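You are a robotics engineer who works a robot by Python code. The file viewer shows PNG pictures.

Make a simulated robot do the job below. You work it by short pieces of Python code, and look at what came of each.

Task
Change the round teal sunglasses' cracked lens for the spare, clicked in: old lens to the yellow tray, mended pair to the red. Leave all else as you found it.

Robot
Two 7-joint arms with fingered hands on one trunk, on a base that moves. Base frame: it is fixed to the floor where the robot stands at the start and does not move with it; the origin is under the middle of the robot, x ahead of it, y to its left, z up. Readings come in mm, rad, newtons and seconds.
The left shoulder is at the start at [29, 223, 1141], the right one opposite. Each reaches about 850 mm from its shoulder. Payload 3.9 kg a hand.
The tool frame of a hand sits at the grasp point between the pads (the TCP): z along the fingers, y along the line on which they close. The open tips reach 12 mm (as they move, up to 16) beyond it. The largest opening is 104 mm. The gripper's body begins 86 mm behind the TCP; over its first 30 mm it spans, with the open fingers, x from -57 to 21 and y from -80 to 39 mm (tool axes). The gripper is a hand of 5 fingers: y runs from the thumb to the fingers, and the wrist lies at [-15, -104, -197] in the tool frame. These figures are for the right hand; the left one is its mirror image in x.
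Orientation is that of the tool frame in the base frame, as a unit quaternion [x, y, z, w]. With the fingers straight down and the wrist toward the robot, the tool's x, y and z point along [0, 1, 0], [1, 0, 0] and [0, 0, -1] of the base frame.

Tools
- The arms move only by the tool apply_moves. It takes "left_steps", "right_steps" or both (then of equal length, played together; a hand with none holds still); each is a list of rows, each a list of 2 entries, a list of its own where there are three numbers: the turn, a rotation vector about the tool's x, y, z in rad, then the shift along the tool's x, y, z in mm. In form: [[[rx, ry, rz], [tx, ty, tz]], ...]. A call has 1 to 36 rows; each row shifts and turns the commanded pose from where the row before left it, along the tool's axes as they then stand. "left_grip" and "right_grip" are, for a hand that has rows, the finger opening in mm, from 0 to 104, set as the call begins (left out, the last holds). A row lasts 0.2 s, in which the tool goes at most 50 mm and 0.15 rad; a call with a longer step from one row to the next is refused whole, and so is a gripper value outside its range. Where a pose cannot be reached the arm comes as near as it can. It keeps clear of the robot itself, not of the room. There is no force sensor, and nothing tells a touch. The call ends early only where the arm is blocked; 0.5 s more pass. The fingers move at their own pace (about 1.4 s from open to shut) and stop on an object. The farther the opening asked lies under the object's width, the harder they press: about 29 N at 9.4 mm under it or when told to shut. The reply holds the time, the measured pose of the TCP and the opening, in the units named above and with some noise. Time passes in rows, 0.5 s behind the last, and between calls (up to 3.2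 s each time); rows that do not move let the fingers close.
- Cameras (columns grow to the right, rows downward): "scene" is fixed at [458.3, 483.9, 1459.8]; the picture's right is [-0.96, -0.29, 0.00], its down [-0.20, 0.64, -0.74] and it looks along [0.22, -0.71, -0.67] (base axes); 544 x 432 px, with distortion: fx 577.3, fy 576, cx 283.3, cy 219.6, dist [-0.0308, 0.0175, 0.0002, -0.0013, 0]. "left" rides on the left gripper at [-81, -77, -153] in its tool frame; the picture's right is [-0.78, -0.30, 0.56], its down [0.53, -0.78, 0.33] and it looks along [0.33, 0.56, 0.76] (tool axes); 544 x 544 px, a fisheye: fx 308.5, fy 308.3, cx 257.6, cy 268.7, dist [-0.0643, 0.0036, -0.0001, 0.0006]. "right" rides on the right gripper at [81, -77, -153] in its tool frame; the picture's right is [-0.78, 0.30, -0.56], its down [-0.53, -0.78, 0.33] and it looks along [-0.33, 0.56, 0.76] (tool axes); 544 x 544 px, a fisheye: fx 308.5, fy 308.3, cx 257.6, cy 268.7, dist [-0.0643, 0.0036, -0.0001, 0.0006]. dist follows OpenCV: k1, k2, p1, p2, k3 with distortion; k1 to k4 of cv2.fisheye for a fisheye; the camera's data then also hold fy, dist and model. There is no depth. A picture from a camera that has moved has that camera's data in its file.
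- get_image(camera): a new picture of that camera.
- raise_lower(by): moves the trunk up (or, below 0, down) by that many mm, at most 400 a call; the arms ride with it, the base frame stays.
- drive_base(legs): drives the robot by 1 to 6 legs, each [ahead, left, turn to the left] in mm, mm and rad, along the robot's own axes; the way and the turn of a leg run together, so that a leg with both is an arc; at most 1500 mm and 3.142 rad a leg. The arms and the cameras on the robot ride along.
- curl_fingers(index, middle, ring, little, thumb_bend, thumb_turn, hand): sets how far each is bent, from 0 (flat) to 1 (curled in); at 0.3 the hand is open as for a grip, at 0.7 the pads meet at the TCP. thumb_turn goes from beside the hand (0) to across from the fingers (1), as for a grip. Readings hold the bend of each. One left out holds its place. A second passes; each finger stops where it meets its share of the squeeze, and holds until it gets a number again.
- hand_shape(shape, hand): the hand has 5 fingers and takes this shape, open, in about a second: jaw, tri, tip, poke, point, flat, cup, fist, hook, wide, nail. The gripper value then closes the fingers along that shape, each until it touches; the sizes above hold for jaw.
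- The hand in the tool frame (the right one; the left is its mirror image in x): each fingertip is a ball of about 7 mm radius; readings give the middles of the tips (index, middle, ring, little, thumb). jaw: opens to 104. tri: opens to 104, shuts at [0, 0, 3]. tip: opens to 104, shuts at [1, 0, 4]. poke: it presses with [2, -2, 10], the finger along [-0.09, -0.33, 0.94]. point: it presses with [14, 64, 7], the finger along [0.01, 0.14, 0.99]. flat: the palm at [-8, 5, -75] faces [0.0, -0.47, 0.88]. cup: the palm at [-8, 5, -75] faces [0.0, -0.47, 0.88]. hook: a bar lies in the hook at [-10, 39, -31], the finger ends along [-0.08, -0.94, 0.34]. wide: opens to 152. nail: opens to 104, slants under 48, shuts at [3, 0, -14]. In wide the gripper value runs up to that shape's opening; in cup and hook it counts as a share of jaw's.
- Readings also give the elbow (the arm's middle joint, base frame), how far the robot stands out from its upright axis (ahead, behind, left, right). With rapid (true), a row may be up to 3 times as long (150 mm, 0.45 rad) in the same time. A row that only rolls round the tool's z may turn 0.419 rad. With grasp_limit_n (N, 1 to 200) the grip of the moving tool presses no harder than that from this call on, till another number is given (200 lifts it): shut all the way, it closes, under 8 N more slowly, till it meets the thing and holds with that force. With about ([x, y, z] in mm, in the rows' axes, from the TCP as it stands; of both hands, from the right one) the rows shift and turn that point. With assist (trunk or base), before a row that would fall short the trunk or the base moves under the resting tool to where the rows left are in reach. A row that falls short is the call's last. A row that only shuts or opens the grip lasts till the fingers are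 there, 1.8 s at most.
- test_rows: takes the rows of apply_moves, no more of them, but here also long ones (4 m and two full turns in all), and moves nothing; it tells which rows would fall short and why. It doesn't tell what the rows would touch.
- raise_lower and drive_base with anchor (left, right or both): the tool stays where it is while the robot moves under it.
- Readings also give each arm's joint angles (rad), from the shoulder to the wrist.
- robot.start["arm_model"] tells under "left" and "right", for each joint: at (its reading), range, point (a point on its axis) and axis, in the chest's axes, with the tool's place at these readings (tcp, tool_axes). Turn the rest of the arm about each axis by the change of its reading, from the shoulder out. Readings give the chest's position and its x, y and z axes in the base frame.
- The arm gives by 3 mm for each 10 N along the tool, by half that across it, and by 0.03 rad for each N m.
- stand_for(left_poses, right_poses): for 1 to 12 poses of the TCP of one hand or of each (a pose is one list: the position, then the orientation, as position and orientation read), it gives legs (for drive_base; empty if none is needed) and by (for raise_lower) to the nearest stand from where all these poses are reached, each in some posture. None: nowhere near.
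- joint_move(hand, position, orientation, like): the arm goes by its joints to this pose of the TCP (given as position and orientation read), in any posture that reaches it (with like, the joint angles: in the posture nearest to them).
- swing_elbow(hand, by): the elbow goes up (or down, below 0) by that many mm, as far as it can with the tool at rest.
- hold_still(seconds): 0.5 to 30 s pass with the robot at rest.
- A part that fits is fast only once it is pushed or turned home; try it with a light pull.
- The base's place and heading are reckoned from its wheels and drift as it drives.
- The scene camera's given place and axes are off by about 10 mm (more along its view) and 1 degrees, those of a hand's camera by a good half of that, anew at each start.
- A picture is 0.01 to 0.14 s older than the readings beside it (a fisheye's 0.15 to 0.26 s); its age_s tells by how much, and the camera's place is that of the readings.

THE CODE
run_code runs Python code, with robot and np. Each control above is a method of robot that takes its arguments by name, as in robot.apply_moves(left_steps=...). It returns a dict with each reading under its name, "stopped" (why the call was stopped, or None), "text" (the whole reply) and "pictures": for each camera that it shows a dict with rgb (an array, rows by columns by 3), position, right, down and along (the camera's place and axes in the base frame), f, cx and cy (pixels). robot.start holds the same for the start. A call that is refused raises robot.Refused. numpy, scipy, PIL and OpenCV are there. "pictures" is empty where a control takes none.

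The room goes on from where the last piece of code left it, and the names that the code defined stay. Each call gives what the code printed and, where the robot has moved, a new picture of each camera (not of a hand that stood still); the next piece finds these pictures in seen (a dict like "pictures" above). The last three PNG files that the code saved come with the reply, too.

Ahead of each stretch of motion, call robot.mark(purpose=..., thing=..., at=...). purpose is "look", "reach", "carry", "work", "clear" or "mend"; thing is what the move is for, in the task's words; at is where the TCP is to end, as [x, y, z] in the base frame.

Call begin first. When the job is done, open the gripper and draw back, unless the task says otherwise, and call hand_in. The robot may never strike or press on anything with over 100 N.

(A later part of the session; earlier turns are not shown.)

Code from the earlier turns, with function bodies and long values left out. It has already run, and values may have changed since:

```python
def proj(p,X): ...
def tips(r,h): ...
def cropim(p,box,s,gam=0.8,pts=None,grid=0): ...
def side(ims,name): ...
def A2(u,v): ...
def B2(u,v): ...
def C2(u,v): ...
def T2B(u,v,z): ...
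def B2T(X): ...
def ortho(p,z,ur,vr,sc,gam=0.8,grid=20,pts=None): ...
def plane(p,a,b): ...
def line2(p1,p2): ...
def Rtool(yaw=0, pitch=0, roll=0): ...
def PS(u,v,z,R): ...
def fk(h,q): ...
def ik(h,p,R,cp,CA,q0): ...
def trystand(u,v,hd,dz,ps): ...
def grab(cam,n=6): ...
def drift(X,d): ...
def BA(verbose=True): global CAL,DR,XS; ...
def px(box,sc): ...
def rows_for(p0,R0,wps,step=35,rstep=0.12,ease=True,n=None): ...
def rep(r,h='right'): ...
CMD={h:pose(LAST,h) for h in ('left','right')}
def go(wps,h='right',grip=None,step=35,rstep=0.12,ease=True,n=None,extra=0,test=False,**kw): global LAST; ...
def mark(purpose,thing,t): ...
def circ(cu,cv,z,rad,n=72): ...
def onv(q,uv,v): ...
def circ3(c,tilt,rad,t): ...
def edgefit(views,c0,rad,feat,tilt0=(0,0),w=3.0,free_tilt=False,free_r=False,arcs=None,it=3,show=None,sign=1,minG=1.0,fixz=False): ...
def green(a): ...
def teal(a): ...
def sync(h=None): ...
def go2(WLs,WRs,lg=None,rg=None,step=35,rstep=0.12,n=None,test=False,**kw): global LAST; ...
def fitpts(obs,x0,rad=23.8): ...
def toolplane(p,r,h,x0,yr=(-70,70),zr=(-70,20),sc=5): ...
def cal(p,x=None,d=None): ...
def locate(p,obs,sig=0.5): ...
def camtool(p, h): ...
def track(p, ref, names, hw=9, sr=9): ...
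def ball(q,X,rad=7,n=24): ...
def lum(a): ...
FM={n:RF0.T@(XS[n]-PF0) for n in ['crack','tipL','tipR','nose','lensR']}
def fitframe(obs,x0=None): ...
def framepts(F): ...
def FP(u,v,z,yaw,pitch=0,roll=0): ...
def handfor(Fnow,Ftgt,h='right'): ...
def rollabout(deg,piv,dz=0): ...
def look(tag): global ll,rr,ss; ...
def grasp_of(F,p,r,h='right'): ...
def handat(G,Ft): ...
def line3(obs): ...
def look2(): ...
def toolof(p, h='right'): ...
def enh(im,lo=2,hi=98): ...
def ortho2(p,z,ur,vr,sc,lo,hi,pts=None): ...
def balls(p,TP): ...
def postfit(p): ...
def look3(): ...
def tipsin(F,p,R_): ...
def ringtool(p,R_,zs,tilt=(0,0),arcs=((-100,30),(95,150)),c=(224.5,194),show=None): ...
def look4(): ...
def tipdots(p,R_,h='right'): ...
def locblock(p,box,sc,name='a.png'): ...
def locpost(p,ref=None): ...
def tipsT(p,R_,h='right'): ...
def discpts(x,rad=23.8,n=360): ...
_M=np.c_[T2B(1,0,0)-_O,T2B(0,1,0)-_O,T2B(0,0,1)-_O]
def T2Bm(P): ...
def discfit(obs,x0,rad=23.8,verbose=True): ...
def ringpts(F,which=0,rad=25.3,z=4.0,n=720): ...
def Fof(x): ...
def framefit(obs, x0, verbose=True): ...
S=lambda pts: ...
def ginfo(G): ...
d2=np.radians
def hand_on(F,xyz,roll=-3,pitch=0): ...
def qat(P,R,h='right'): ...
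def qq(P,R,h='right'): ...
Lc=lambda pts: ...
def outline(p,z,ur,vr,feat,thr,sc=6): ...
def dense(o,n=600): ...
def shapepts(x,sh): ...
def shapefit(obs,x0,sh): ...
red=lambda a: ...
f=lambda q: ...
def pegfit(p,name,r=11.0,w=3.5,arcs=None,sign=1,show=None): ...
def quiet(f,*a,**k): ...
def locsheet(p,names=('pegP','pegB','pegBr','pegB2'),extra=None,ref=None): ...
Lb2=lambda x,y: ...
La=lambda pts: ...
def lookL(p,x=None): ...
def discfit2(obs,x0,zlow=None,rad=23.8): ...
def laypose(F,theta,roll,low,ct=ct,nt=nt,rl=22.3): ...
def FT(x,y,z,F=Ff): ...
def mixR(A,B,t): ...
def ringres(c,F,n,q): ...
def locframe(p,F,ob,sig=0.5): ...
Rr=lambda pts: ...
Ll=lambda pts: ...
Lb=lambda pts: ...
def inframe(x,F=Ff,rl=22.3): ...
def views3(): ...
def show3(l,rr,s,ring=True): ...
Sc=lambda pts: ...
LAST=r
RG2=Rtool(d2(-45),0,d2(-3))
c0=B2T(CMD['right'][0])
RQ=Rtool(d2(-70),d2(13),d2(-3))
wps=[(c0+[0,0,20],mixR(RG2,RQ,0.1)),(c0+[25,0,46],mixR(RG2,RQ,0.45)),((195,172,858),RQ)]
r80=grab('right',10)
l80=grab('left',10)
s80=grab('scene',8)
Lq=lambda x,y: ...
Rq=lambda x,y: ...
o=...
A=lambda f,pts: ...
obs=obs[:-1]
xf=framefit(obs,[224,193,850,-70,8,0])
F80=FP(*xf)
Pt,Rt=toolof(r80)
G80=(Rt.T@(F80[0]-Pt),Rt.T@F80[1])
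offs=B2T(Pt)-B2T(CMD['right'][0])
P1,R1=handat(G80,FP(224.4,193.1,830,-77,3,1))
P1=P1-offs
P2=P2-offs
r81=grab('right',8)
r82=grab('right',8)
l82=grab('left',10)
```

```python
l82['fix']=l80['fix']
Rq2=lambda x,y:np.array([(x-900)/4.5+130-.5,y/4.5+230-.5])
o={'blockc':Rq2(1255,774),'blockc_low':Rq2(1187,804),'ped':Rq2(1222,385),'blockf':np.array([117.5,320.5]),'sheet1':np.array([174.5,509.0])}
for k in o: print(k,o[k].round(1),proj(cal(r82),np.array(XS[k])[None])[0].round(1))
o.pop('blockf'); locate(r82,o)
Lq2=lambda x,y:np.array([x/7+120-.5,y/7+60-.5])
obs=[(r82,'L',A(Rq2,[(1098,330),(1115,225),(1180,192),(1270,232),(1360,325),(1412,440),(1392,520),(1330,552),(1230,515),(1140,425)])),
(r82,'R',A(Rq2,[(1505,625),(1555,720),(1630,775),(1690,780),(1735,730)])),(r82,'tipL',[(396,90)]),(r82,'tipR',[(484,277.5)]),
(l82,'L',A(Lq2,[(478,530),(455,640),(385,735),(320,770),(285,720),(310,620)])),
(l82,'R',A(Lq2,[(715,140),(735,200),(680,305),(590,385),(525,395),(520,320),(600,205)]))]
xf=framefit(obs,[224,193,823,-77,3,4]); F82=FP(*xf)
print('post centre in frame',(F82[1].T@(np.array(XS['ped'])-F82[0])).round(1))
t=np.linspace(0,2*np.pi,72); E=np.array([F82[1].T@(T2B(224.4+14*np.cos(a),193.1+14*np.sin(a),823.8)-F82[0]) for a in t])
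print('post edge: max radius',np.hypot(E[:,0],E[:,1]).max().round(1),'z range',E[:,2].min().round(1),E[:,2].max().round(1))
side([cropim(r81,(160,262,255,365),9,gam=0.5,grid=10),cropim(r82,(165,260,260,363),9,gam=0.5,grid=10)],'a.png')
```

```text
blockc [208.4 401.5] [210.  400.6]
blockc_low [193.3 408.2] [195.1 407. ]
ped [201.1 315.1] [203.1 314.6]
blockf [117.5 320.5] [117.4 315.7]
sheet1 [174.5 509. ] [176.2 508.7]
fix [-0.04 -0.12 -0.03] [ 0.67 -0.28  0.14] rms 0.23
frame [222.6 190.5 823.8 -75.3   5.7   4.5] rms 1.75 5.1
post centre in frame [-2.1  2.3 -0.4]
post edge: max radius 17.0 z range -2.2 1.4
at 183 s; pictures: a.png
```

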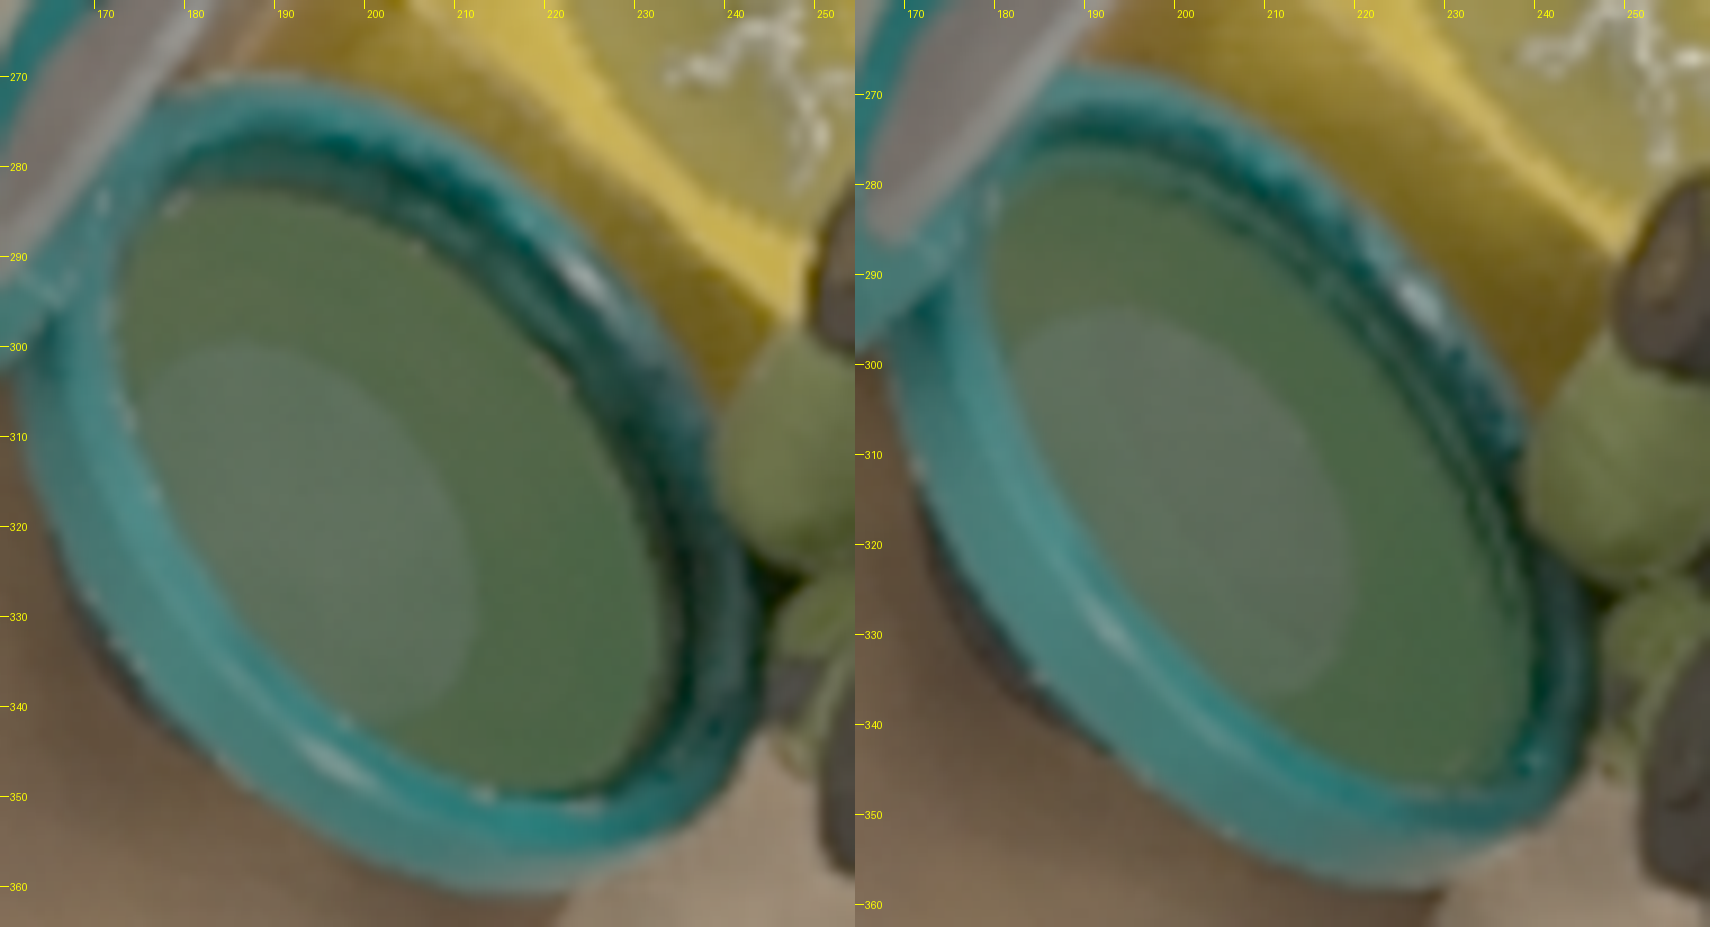

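```python
c0=B2T(CMD['right'][0])
RT=Rtool(d2(-3),d2(11),d2(-3))
wps=[(c0+[0,0,22],R1),(c0+[25,-4,42],mixR(R1,RT,0.25)),((300,145,872),mixR(R1,RT,0.8)),((352,131,862),RT),((354,130,836),RT)]
print(qq((354,130,815),Rtool(d2(-3),d2(2),d2(-3))),qq((354,130,862),RT))
go(wps+[((354,130,812),Rtool(d2(-3),d2(2),d2(-3)))],test=True,n=16)
```

```text
(array([ 1.06, -0.05, -0.42,  0.49,  0.39, -0.91, -0.14]), 0.167, array([ -55.,  188., 1022.])) (array([ 0.96,  0.09, -0.57,  0.88,  0.47, -0.94,  0.02]), 0.081, array([-85., 153., 991.]))
[[192. 175. 828.]
 [192. 175. 847.]
 [194. 174. 856.]
 [200. 174. 863.]
 [210. 172. 868.]
 [221. 170. 870.]
 [232. 167. 871.]
 [245. 163. 871.]
 [259. 158. 872.]
 [275. 153. 872.]
 [293. 147. 872.]
 [315. 141. 871.]
 [342. 134. 867.]
 [353. 131. 857.]
 [354. 130. 832.]
 [354. 130. 819.]
 [354. 130. 812.]]
every row is in reach
right fingertips at the last pose, as now bent (base frame): [[1016.0, 94.0, 811.0], [1022.0, 79.0, 811.0], [1011.0, 62.0, 880.0], [1014.0, 50.0, 886.0], [1007.0, 82.0, 814.0]]
at 183 s; pictures: scene
```

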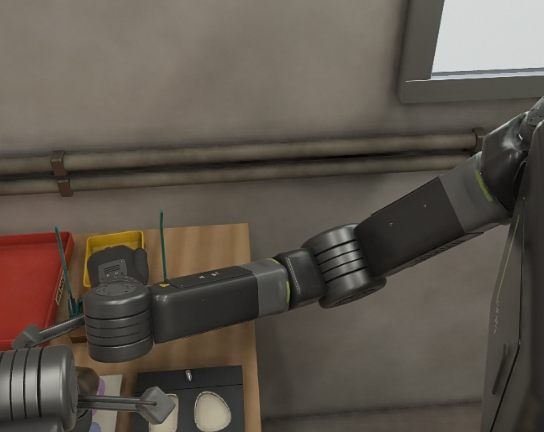

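```python
wps=[(c0+[0,0,22],R1),(c0+[25,-4,42],mixR(R1,RT,0.25)),((298,145,872),mixR(R1,RT,0.8)),((348,131,862),RT),((351,130,836),RT)]
mark('carry','mended sunglasses',(351,130,815))
r=go(wps,n=15)
r83=grab('right',10); l83=grab('left',10); s83=grab('scene',8); l83['fix']=l80['fix']
side([cropim(r83,(130,230,350,420),4.5,gam=0.6,grid=10),cropim(l83,(40,80,200,270),4.5,gam=0.6,grid=10)],'a.png')
side([cropim(s83,(0,200,120,360),5,gam=0.6,grid=10)],'b.png')
```

```text
stopped None | t 186.8 right T [351.29 129.92 838.5 ] yaw -3.0 z [0.185, -0.061, -0.981] open 4.9 elbow [-90. 139. 982.] q [1.086, 0.145, -0.696, 0.906, 0.531, -0.899, 0.098]
  tips [[8.1, 6.8, 3.3], [-8.5, 8.8, 4.0], [-25.1, -5.8, -64.9], [-36.6, -6.2, -70.3], [-1.5, -3.7, 0.4]] bend [0.7, 0.69, 1.0, 1.0, 0.68, 1.0]
  err [ 0.29 -0.08  2.5 ] rot [0.01 0.16 0.06]
at 187 s; pictures: scene, right, a.png, b.png
```

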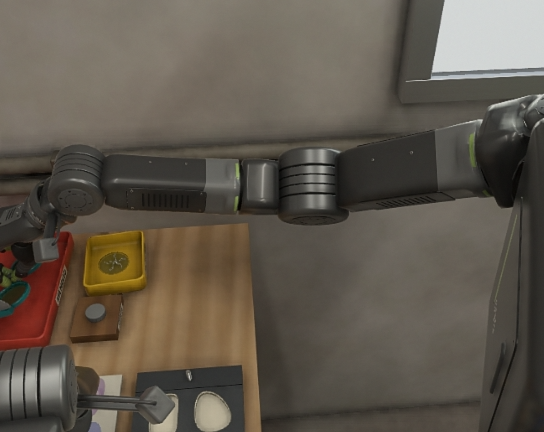

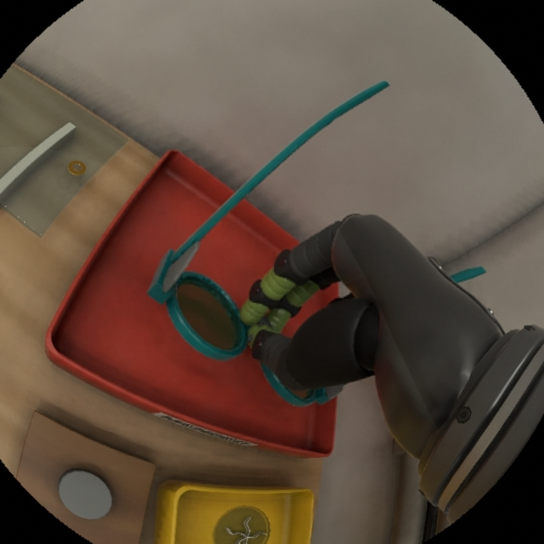

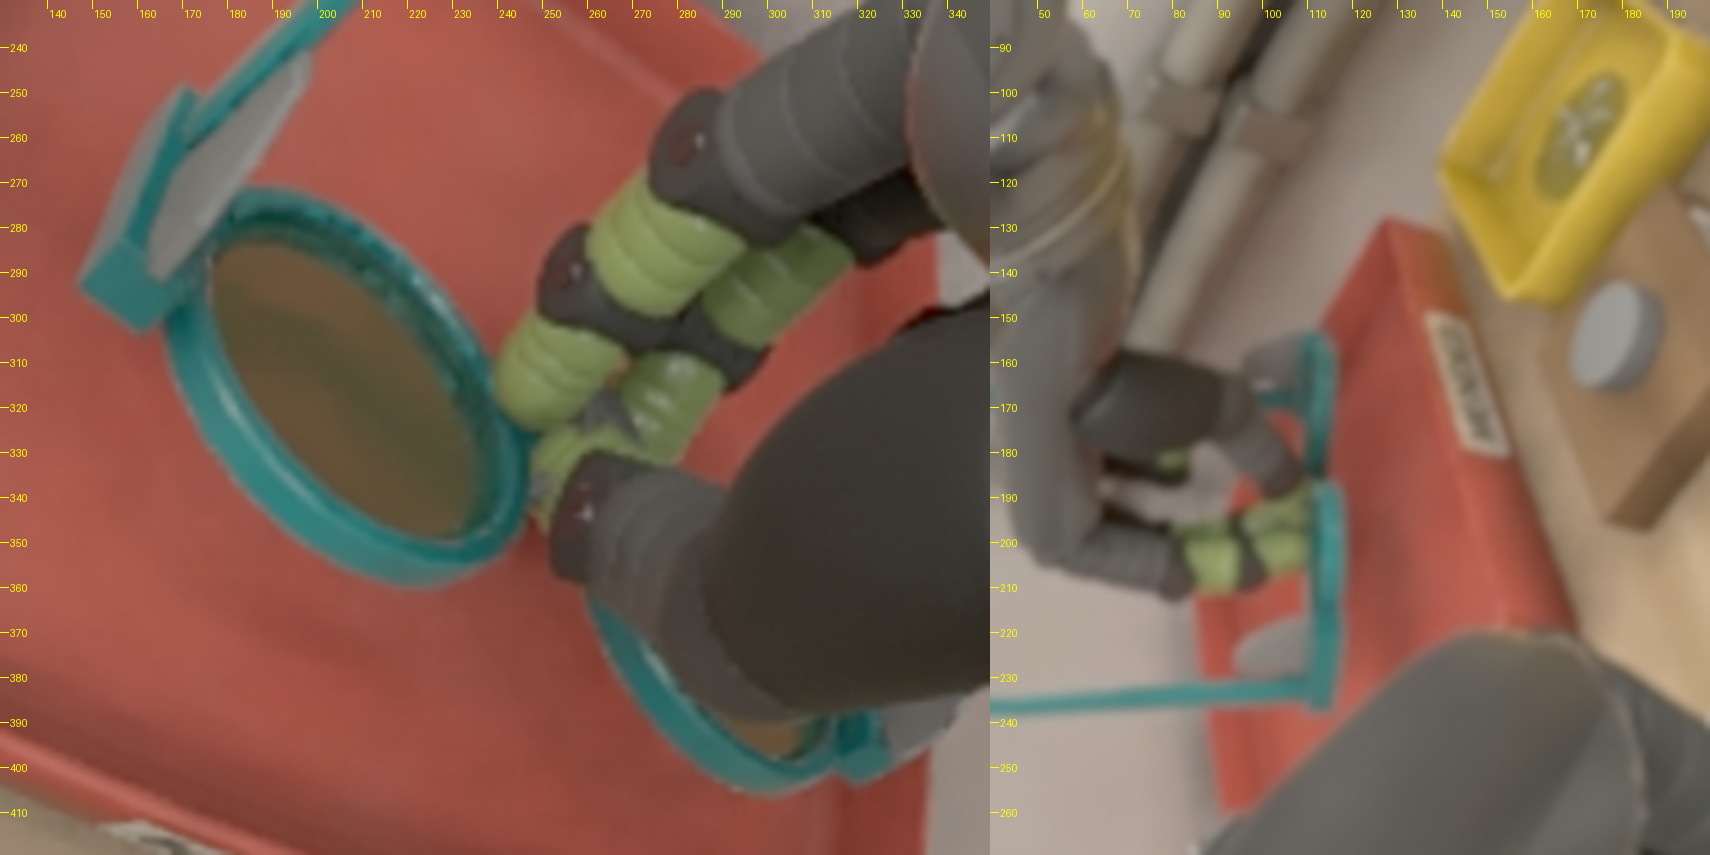

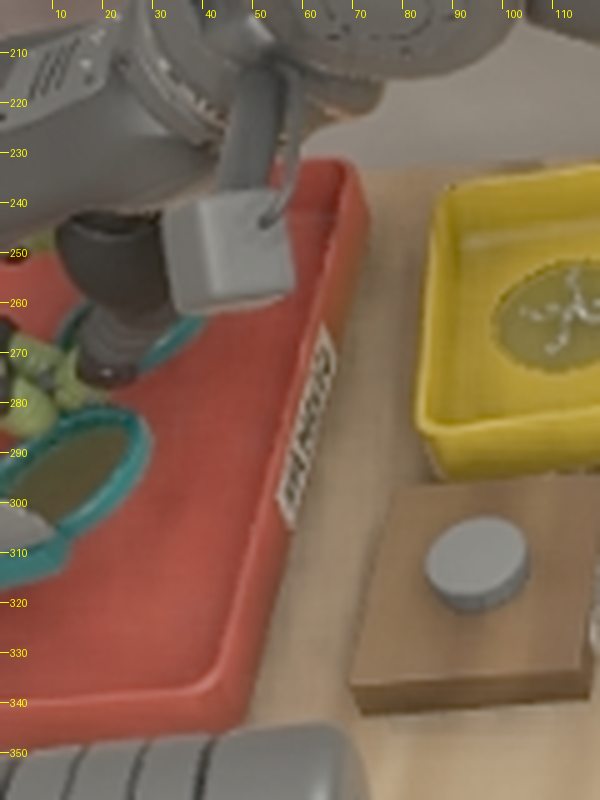

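```python
Lq3=lambda x,y:np.array([(x-990)/4.5+40-.5,y/4.5+80-.5])
o={'ped':np.array([85.0,493.0]),'blockf':np.array([36.5,411.5]),'redtopL':np.array([50.5,354.5])}
for k in o: print(k,o[k].round(1),proj(cal(r83),np.array(XS[k])[None])[0].round(1))
obs=[(r83,'L',A(Rq,[(188,335),(210,240),(275,208),(360,245),(455,340),(507,450),(485,535),(420,563),(320,520),(230,430)])),
(r83,'R',A(Rq,[(600,625),(655,720),(725,772),(795,775),(840,730)])),(r83,'tipL',[(387,84)]),(r83,'tipR',[(484.5,270.5)])]
xf=framefit(obs,[341,165,830,-3,17,3]); F83=FP(*xf)
Pt,Rt=toolof(r83); print(B2T(Pt))
G83=(Rt.T@(F83[0]-Pt),Rt.T@F83[1]); ginfo(G83)
for k in FM: print(k,B2T(F83[0]+F83[1]@np.array(FM[k],float)).round(1))
print([B2T(q).round(1) for q in (ringpts(F83,0,28,0,4)[0],ringpts(F83,1,28,0,4)[0])])
print(np.array([F83[1].T@(T2B(*t)-F83[0]) for t in tipsT(r83,LAST)]).round(1))
side([ortho(r83,825,(270,490),(0,260),4,gam=0.7,grid=20)],'a.png')
```

```text
ped [ 85. 493.] [ 85.5 500.9]
blockf [ 36.5 411.5] [ 32.4 407.5]
redtopL [ 50.5 354.5] [ 50.7 339.3]
frame [342.4 163.7 831.3  -2.3  18.4   4.5] rms 1.99 4.2
[351.25 128.9  837.01]
TCP in frame [  7.8 -33.6  11.3] tool z in frame [ 0.49 -0.12 -0.86] tool y [0.87 0.03 0.49]
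crack [343.2 160.8 833.7]
tipL [385.9 181.5 974.2]
tipR [376.8  48.2 964.5]
nose [355.4 127.6 839.2]
lensR [338.   93.6 826.2]
nearbot [332.4 200.8 838.4]
farbot [364.4 200.7 828.3]
shield [356.9 193.  864.1]
cL [343.5 163.4 834.4]
cR [339.   94.3 829.2]
[array([369. , 162.6, 822.5]), array([364.5,  93.5, 817.3])]
[[ 15.7 -25.8  10.8]
 [ 17.2 -42.3  13.2]
 [  4.8 -35.2   9.3]]
at 187 s; pictures: a.png
```

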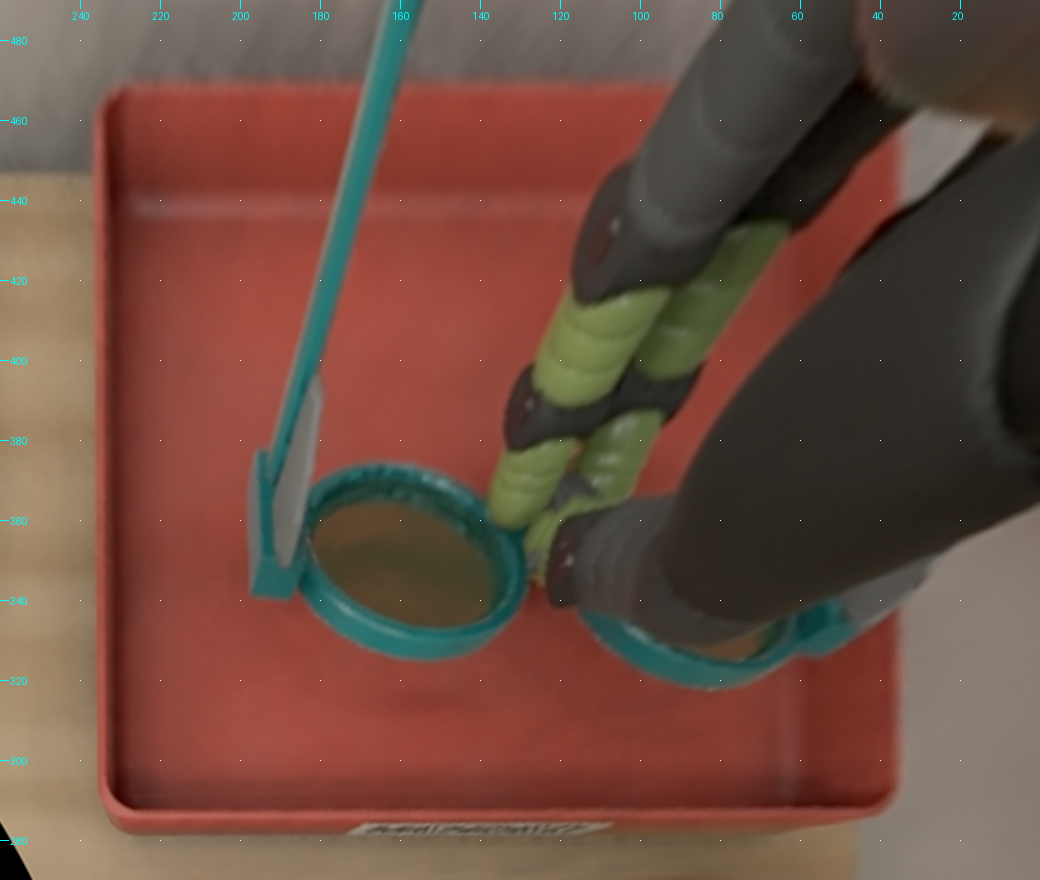

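```python
RU=Rtool(d2(-3),d2(10),d2(-5)); RV=Rtool(d2(-3),d2(4),d2(-2))
r=go([((351,134,822),RU),((350,134,816),RU),((349,134,812.5),RV)],n=7,ease=False)
r84=grab('right',8); l84=grab('left',10); l84['fix']=l80['fix']
side([cropim(r84,(130,230,350,420),4.5,gam=0.6,grid=10),cropim(l84,(50,120,190,270),5.5,gam=0.6,grid=10)],'a.png')
```

```text
stopped None | t 188.7 right T [349.49 134.61 820.  ] yaw -2.9 z [0.083, -0.047, -0.995] open 5.8 elbow [ -73.  154. 1001.] q [1.145, 0.08, -0.696, 0.731, 0.578, -0.925, 0.03]
  tips [[8.1, 6.8, 3.3], [-8.5, 7.6, 2.6], [-25.1, -5.8, -64.9], [-36.6, -6.2, -70.3], [-1.0, -5.9, 1.2]] bend [0.7, 0.7, 1.0, 1.0, 0.68, 1.0]
  err [0.49 0.61 7.5 ] rot [-0.1  -1.02  0.1 ]
at 189 s; pictures: scene, right, a.png
```

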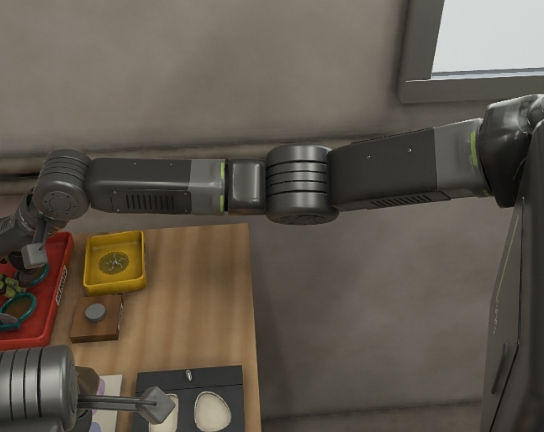

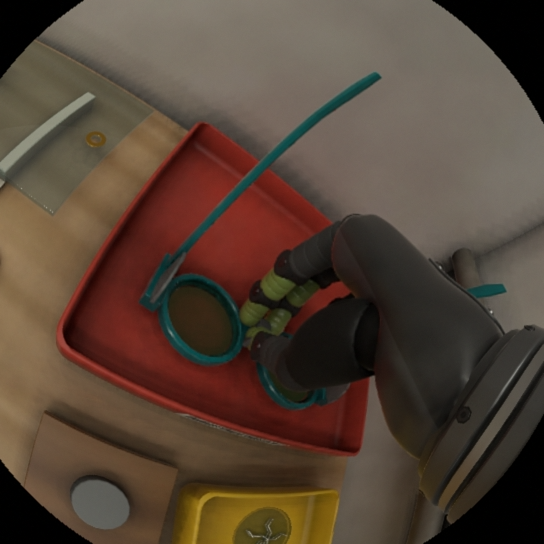

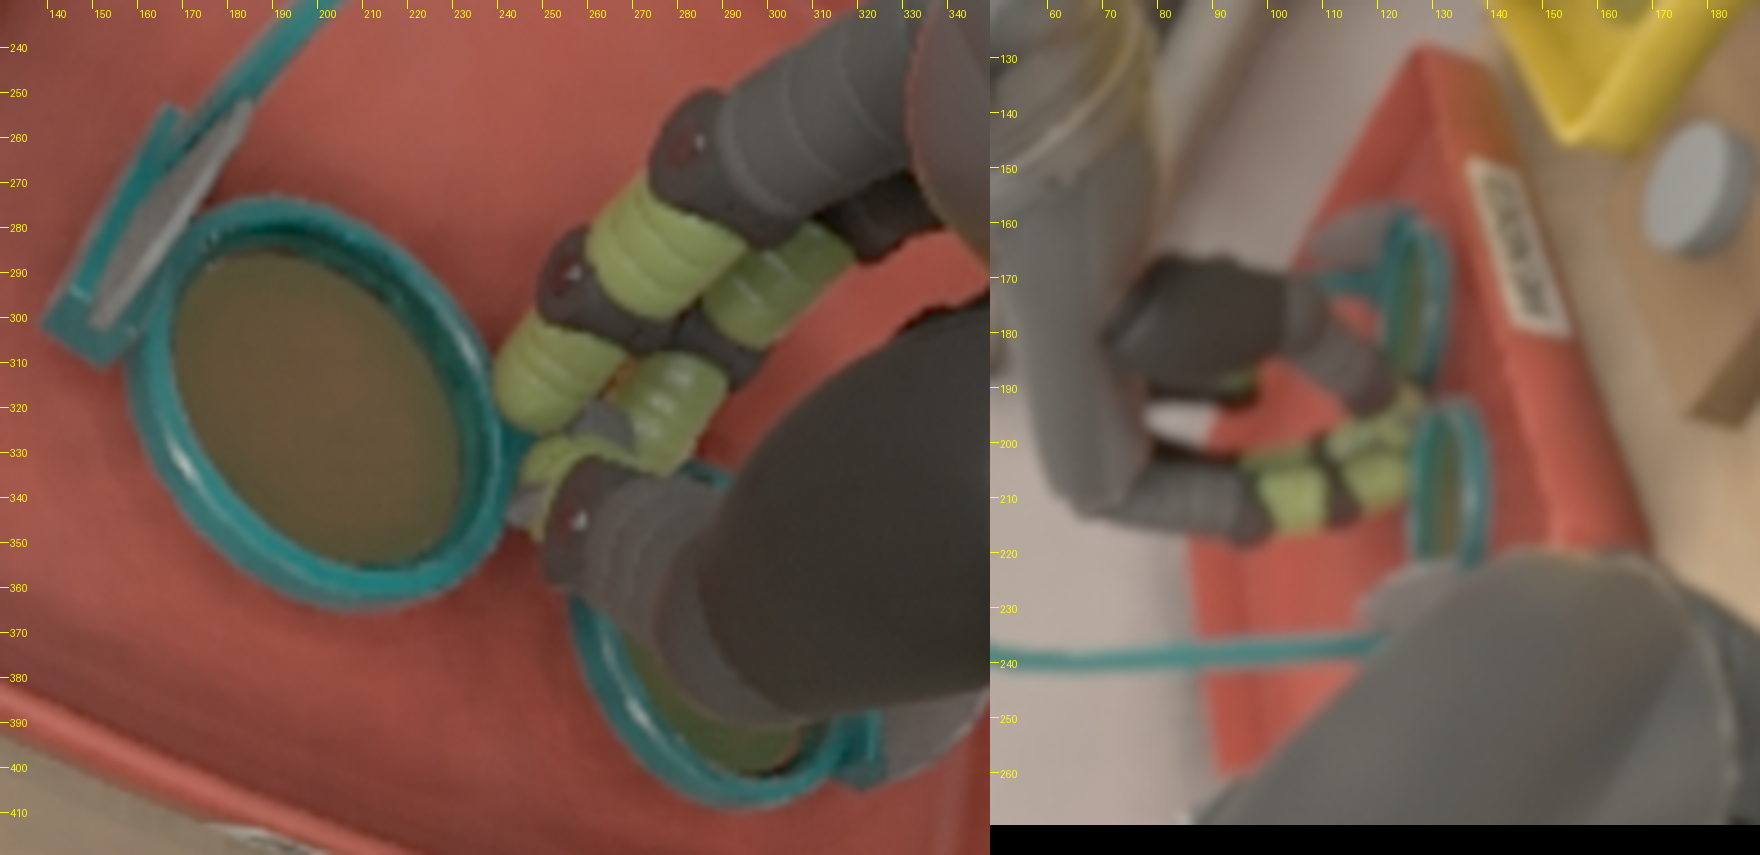

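```python
mark('clear','mended sunglasses',(349,134,816))
r=go([((349,134,813.5),RV),((349,134,815.8),RV)],n=3,ease=False,grip=40,extra=1)
r85=grab('right',10); l85=grab('left',10); l85['fix']=l80['fix']
side([cropim(r85,(130,230,350,420),4.5,gam=0.6,grid=10),cropim(l85,(50,120,190,270),5.5,gam=0.6,grid=10)],'a.png')
```

```text
stopped None | t 189.9 right T [347.7  133.74 817.7 ] yaw -2.8 z [0.068, -0.045, -0.997] open 44.8 elbow [ -73.  154. 1001.] q [1.147, 0.079, -0.698, 0.728, 0.579, -0.937, 0.03]
  tips [[9.5, 26.5, 3.8], [-9.1, 27.1, 3.7], [-25.1, -6.8, -55.7], [-37.3, -7.5, -62.4], [0.1, -32.3, 1.6]] bend [0.55, 0.55, 0.95, 0.97, 0.5, 1.0]
  err [-1.3  -0.26  1.9 ] rot [-0.34 -0.15  0.16]
at 190 s; pictures: scene, right, a.png
```

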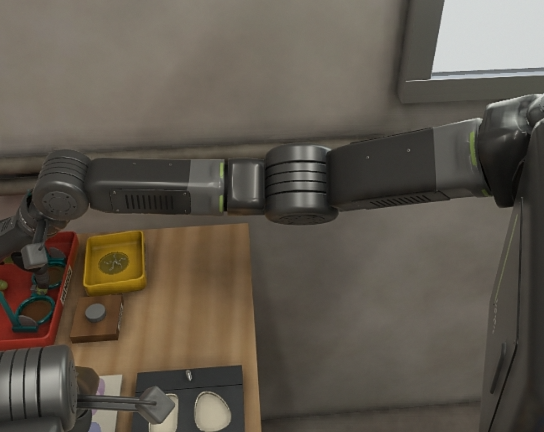

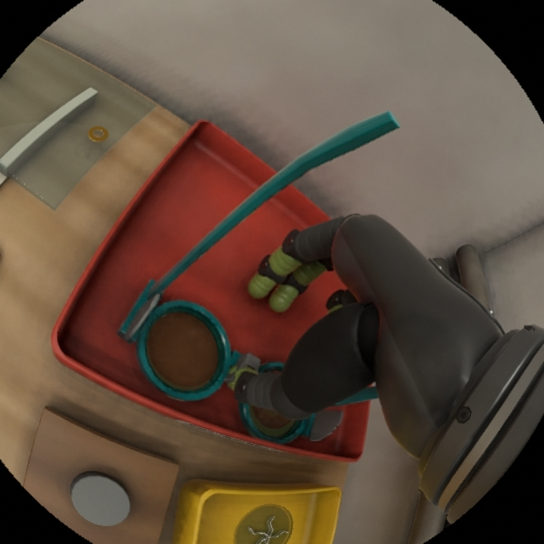

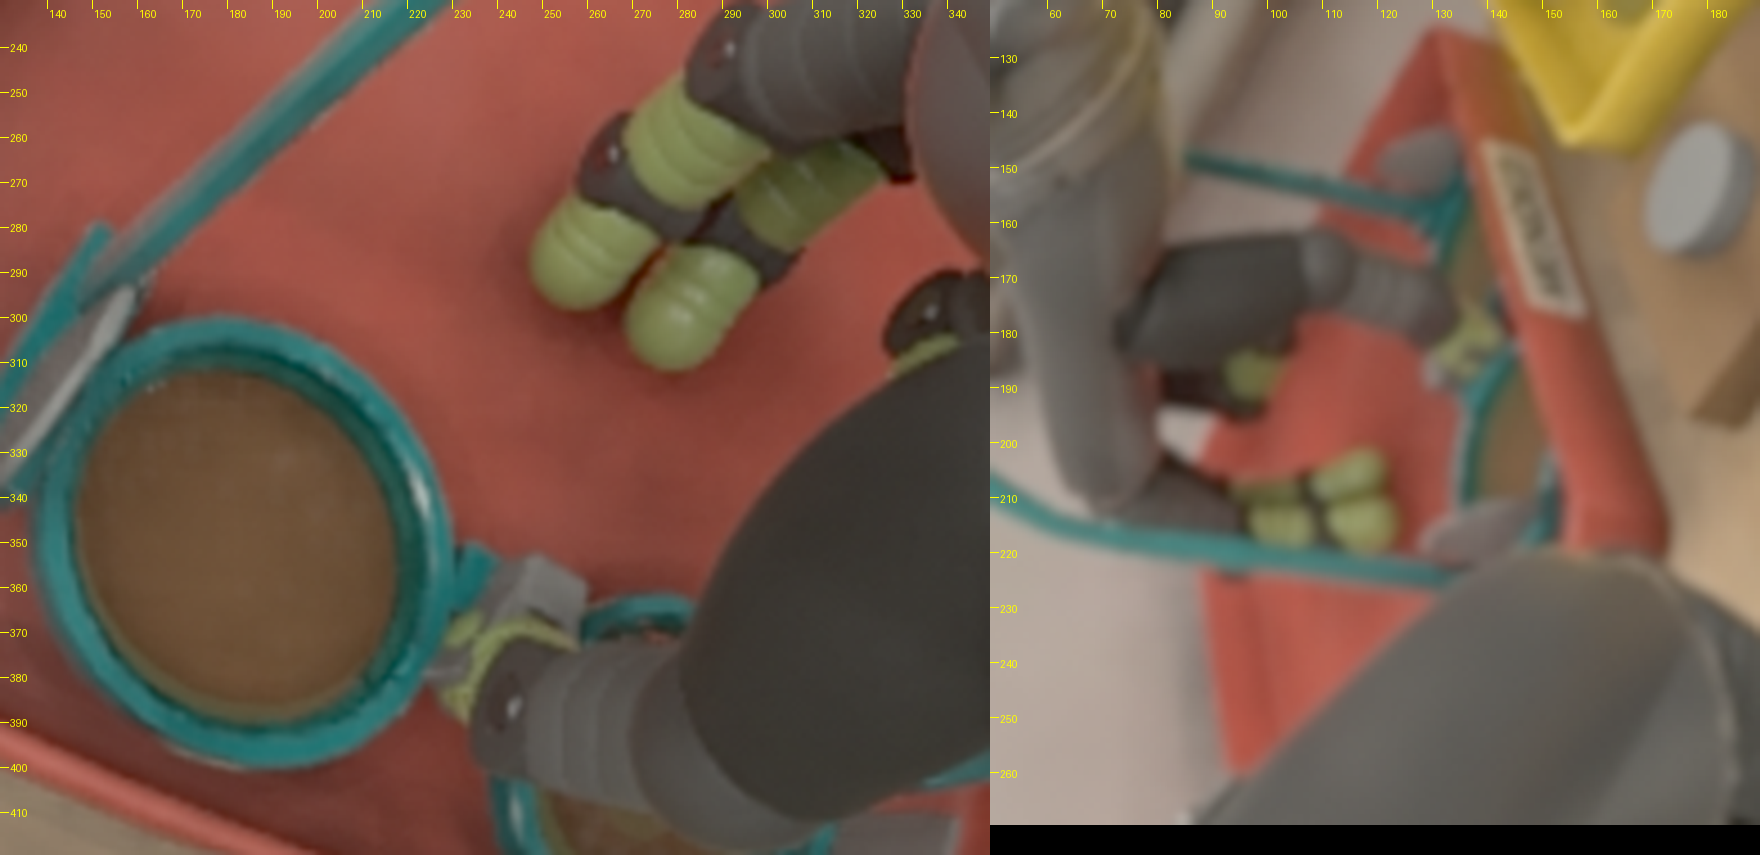

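```python
side([cropim(r85,(110,280,350,460),5,gam=0.6,grid=10)],'a.png')
s85=grab('scene',10); side([cropim(s85,(0,225,100,350),7,gam=0.6,grid=10)],'b.png')
obs=[(r85,'L',A(Rq,[(58,540),(90,410),(210,340),(330,375),(405,470),(428,590),(385,700),(260,745),(130,680)])),
(r85,'R',A(Rq,[(600,625),(660,608),(513,800)])),(r85,'tipL',[(394,120.5)]),(r85,'nose',A(Rq,[(540,580)]))]
xf=framefit(obs,[316,168,803,-3,0,0]); F85=FP(*xf)
print(np.array([F85[1].T@(T2B(*t)-F85[0]) for t in tipsT(r85,LAST)]).round(1))
```

```text
frame [318.  169.8 803.7  -6.2   3.2   0.5] rms 0.85 1.5
[[ 58.6 -22.1  14.4]
 [ 60.1 -40.6  15.5]
 [  0.6 -34.7   9.6]]
at 190 s; pictures: a.png, b.png
```

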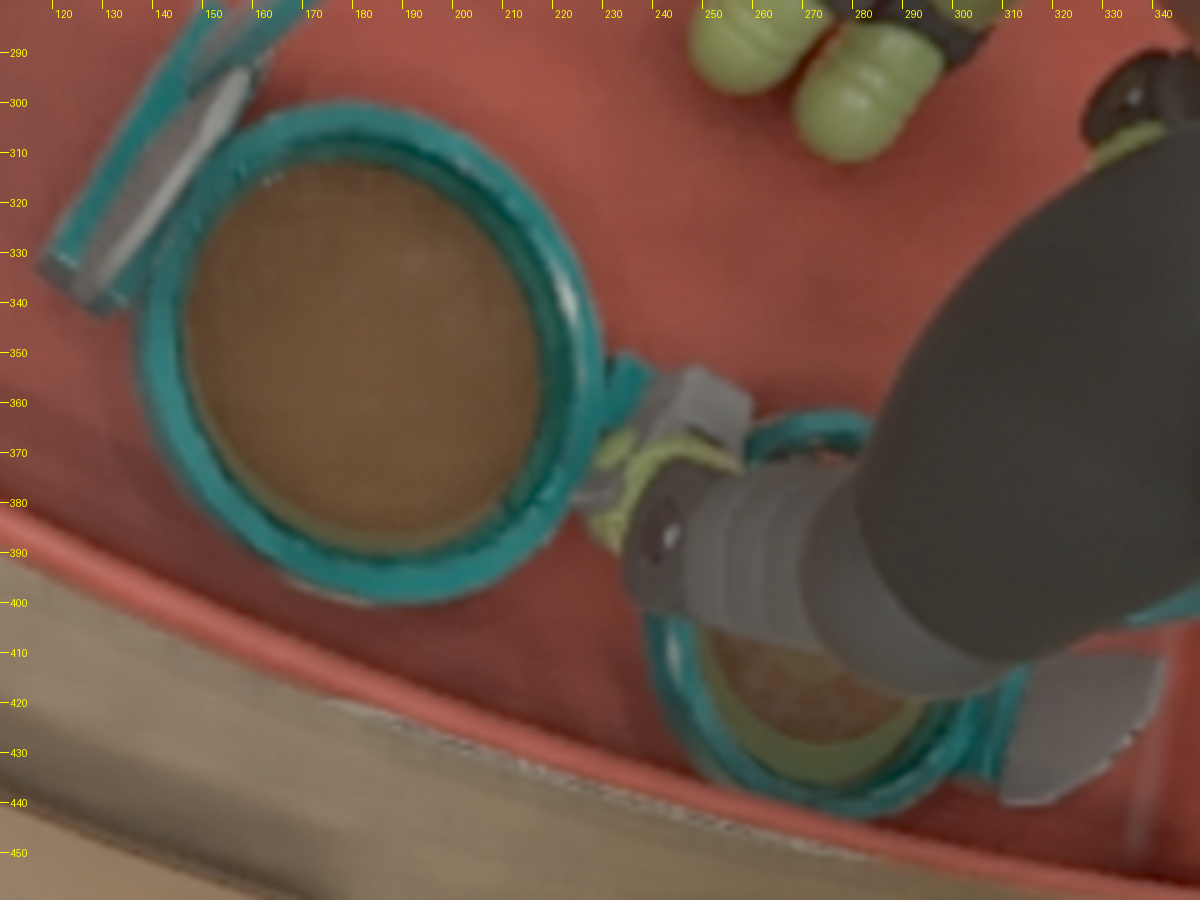

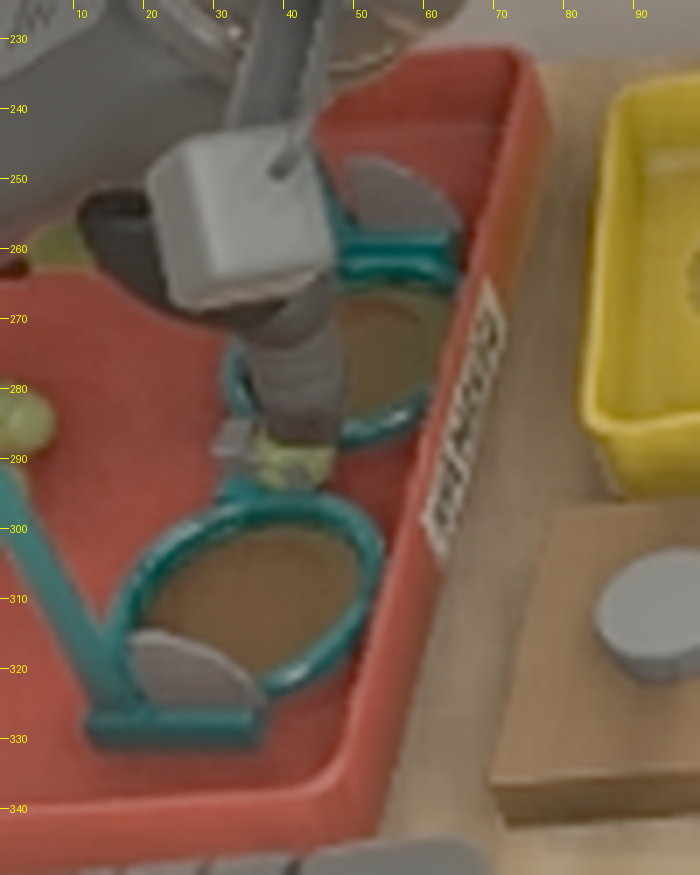

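```python
tb=np.array([0.1,-32.3,1.6])
B0=CMD['right'][0]+RV@tb
def onball(R,d): return B2T(B0+_M@np.array(d,float)-R@tb)
RX1=Rtool(d2(-3),d2(4),d2(-8)); RX2=Rtool(d2(-3),d2(4),d2(-14))
wps=[(onball(RV,(9,0,0)),RV),(onball(RX1,(9,0,1.2)),RX1),(onball(RX2,(9,0,2.6)),RX2),(onball(RX2,(8,0,6.5)),RX2)]
go(wps,test=True,n=8,ease=False)
mark('mend','mended sunglasses',wps[-1][0])
r=go(wps[:1],n=2,ease=False)
r=go(wps[1:],n=6,ease=False)
r86=grab('right',10); l86=grab('left',10); l86['fix']=l80['fix']; s86=grab('scene',8)
side([cropim(r86,(110,270,350,460),4.3,gam=0.6,grid=10),cropim(l86,(50,120,190,270),5.5,gam=0.6,grid=10)],'a.png')
side([cropim(s86,(0,225,100,350),7,gam=0.6,grid=10)],'b.png')
```

```text
[[349. 134. 816.]
 [358. 134. 816.]
 [358. 134. 816.]
 [358. 134. 816.]
 [358. 134. 817.]
 [358. 134. 817.]
 [358. 134. 817.]
 [358. 134. 818.]
 [357. 134. 822.]]
every row is in reach
right fingertips at the last pose, as now bent (base frame): [[1035.0, 106.0, 820.0], [1040.0, 89.0, 824.0], [1005.0, 75.0, 884.0], [1007.0, 65.0, 892.0], [981.0, 77.0, 820.0]]
stopped None | t 190.9 right T [356.76 133.56 818.8 ] yaw -2.8 z [0.064, -0.045, -0.997] open 40.8 elbow [ -63.  160. 1011.] q [1.187, 0.044, -0.691, 0.625, 0.595, -0.904, -0.009]
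  tips [[9.5, 26.5, 3.8], [-9.1, 27.1, 3.7], [-25.1, -6.8, -55.7], [-37.3, -7.5, -62.4], [-0.3, -28.8, 2.4]] bend [0.55, 0.55, 0.95, 0.96, 0.55, 1.0]
  err [-1.24 -0.44  3.  ] rot [-0.46  0.08  0.15]
stopped None | t 192.9 right T [355.61 134.92 824.  ] yaw -2.9 z [0.053, -0.247, -0.968] open 39.9 elbow [ -62.  165. 1012.] q [1.183, 0.044, -0.843, 0.723, 0.41, -0.949, 0.154]
  tips [[9.5, 26.5, 3.8], [-9.1, 27.1, 3.7], [-25.1, -6.8, -55.7], [-37.3, -7.5, -62.4], [1.2, -27.6, 3.6]] bend [0.55, 0.55, 0.95, 0.96, 0.55, 1.0]
  err [-1.41  0.59  1.73] rot [-0.19  0.1   0.13]
at 193 s; pictures: scene, right, a.png, b.png
```

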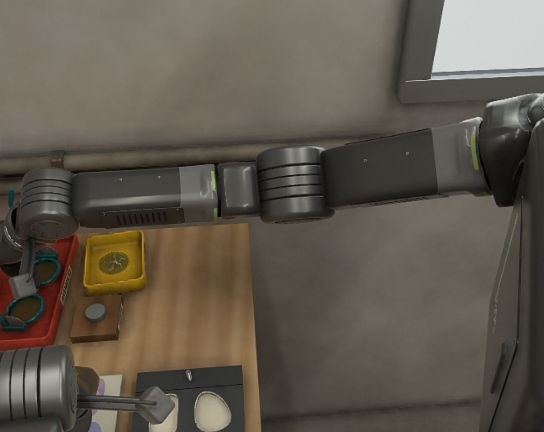

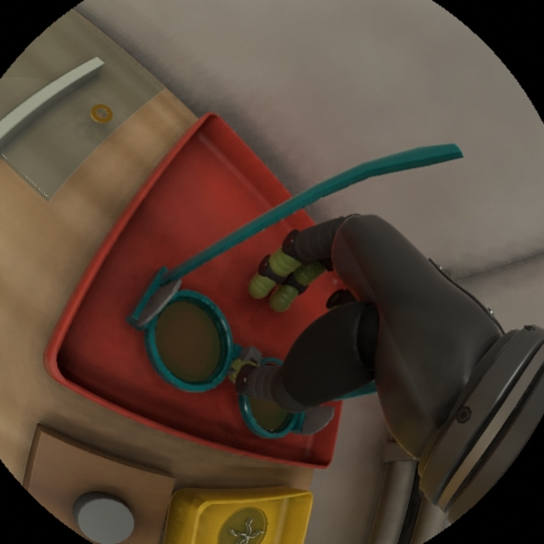

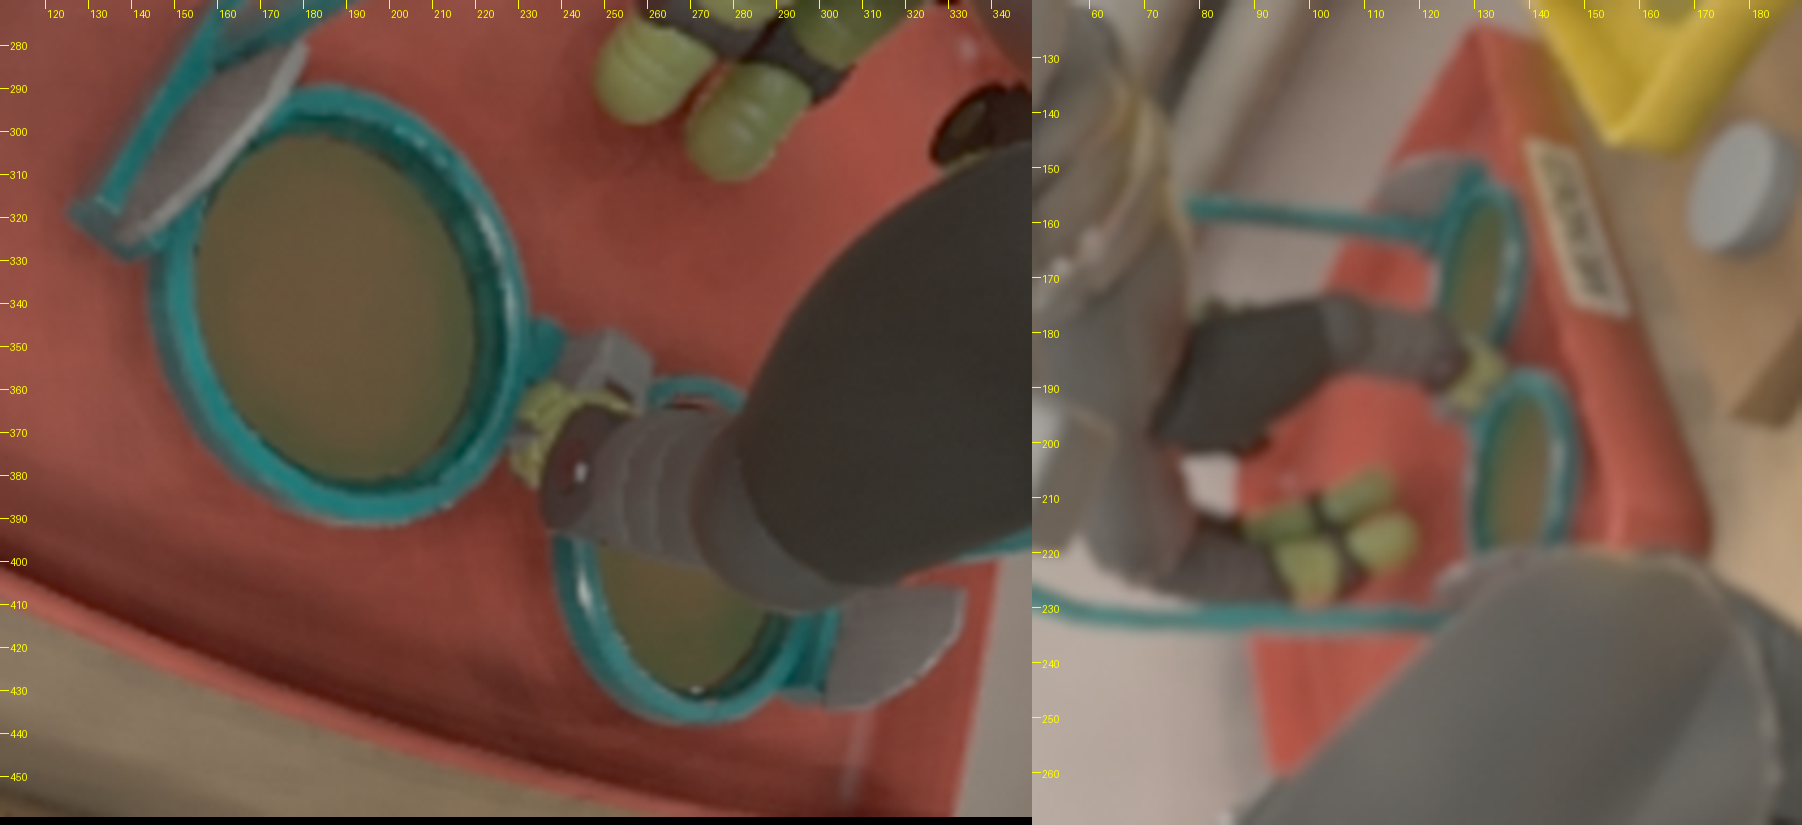

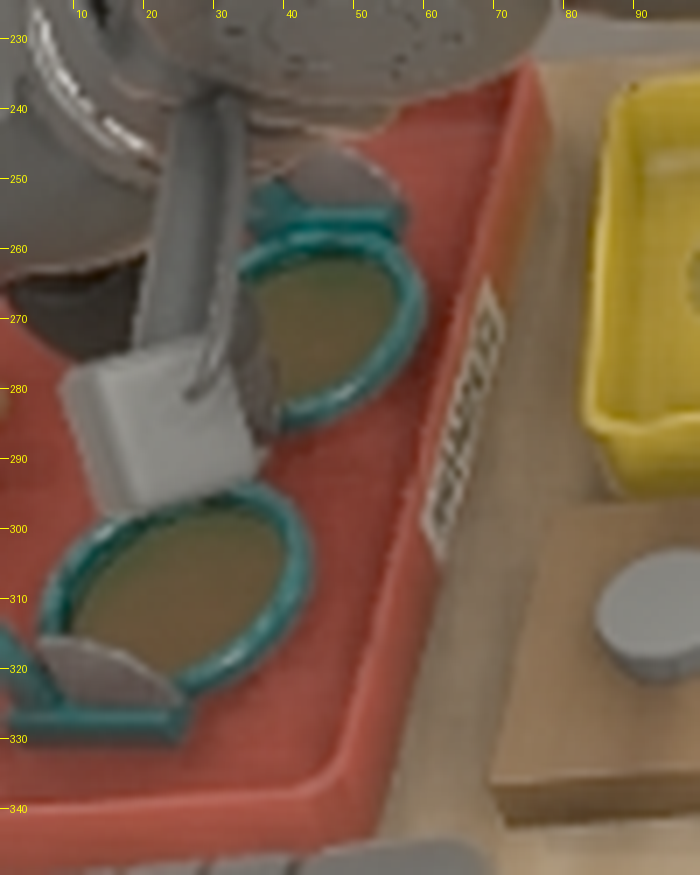

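```python
Rq4=lambda x,y:np.array([x/4.3+110-.5,y/4.3+270-.5])
Sq=lambda x,y:np.array([x/7-.5,y/7+225-.5])
Lq5=lambda x,y:np.array([(x-1032)/5.5+50-.5,y/5.5+120-.5])
obs=[(r86,'L',A(Rq4,[(170,300),(200,180),(310,110),(410,135),(480,225),(505,340),(465,455),(365,505),(235,440)])),
(r86,'R',A(Rq4,[(690,387),(567,570),(595,660),(690,710),(770,680),(805,625)])),(r86,'tipL',[(458.5,151)]),(r86,'nose',A(Rq4,[(615,355)])),
(s86,'L',A(Sq,[(55,620),(90,545),(230,492),(285,515),(303,570),(270,645),(215,680)])),
(s86,'R',A(Sq,[(260,260),(330,238),(395,252),(415,305),(380,380),(310,418)])),
(l86,'R',A(Lq5,[(1485,195),(1513,240),(1503,310),(1442,300),(1452,230)])),(l86,'L',A(Lq5,[(1525,380),(1560,420),(1567,490),(1478,500),(1490,420)]))]
xf=framefit(obs,[328,168,808,-3,8,-2]); F86=FP(*xf)
print(np.array([F86[1].T@(T2B(*t)-F86[0]) for t in tipsT(r86,LAST)]).round(1)); print(tipsT(r86,LAST).round(1))
for k in FM: print(k,B2T(F86[0]+F86[1]@np.array(FM[k],float)).round(1))
print([B2T(q).round(1) for q in (ringpts(F86,0,28,0,4)[0],ringpts(F86,1,28,0,4)[0])])
```

```text
frame [330.3 170.8 808.   -8.6   2.2  -4.4] rms 1.08 2.9
[[ 55.3 -21.7  11. ]
 [ 57.2 -39.9  14.3]
 [  2.3 -34.8   6.3]]
[[382.2 141.9 818.4]
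 [381.6 123.9 823. ]
 [327.8 136.6 816.8]]
crack [330.1 168.4 810.9]
tipL [337.6 212.5 952.3]
tipR [317.4  80.5 962.6]
nose [337.  136.2 824.9]
lensR [319.9 101.4 813.5]
nearbot [322.7 209.2 805.9]
farbot [356.  205.4 804.9]
shield [338.9 204.9 838.1]
cL [330.4 171.1 811.2]
cR [320.2 102.6 816.5]
[array([357.9, 166.6, 806.9]), array([347.7,  98.2, 812.1])]
at 193 s; pictures: none, as the robot has not moved
```

```python
RZ=Rtool(d2(-3),d2(-1),d2(-7))
wps=[((353,134.5,816),RZ),((353,134.5,808.8),RZ)]
go(wps,test=True,n=5)
mark('mend','mended sunglasses',wps[-1][0])
r=go(wps,n=5,ease=False,grasp_limit_n=40)
r87=grab('right',8)
obsd=None
side([cropim(r87,(110,270,350,460),4.3,gam=0.6,grid=10)],'a.png')
print(tipsT(r87,LAST).round(1))
```

```text
[[357. 134. 822.]
 [356. 134. 822.]
 [354. 134. 821.]
 [353. 134. 819.]
 [353. 134. 816.]
 [353. 134. 809.]]
every row is in reach
right fingertips at the last pose, as now bent (base frame): [[1030.0, 105.0, 805.0], [1036.0, 88.0, 807.0], [1009.0, 69.0, 869.0], [1012.0, 58.0, 877.0], [982.0, 77.0, 808.0]]
stopped None | t 194.8 right T [354.98 134.21 816.2 ] yaw -3.0 z [-0.012, -0.12, -0.993] open 39.6 elbow [ -51.  179. 1033.] q [1.25, -0.01, -0.764, 0.511, 0.567, -0.93, 0.003]
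  tips [[7.7, 25.0, 3.9], [-9.1, 27.1, 3.7], [-25.1, -6.8, -55.7], [-37.3, -7.5, -62.4], [0.2, -27.3, 2.4]] bend [0.56, 0.55, 0.95, 0.96, 0.55, 1.0]
  err [ 1.98 -0.29  7.4 ] rot [ 0.29 -0.61  0.01]
[[381.1 141.5 811.9]
 [382.3 124.8 814. ]
 [328.4 137.1 814.5]]
at 195 s; pictures: scene, right, a.png
```

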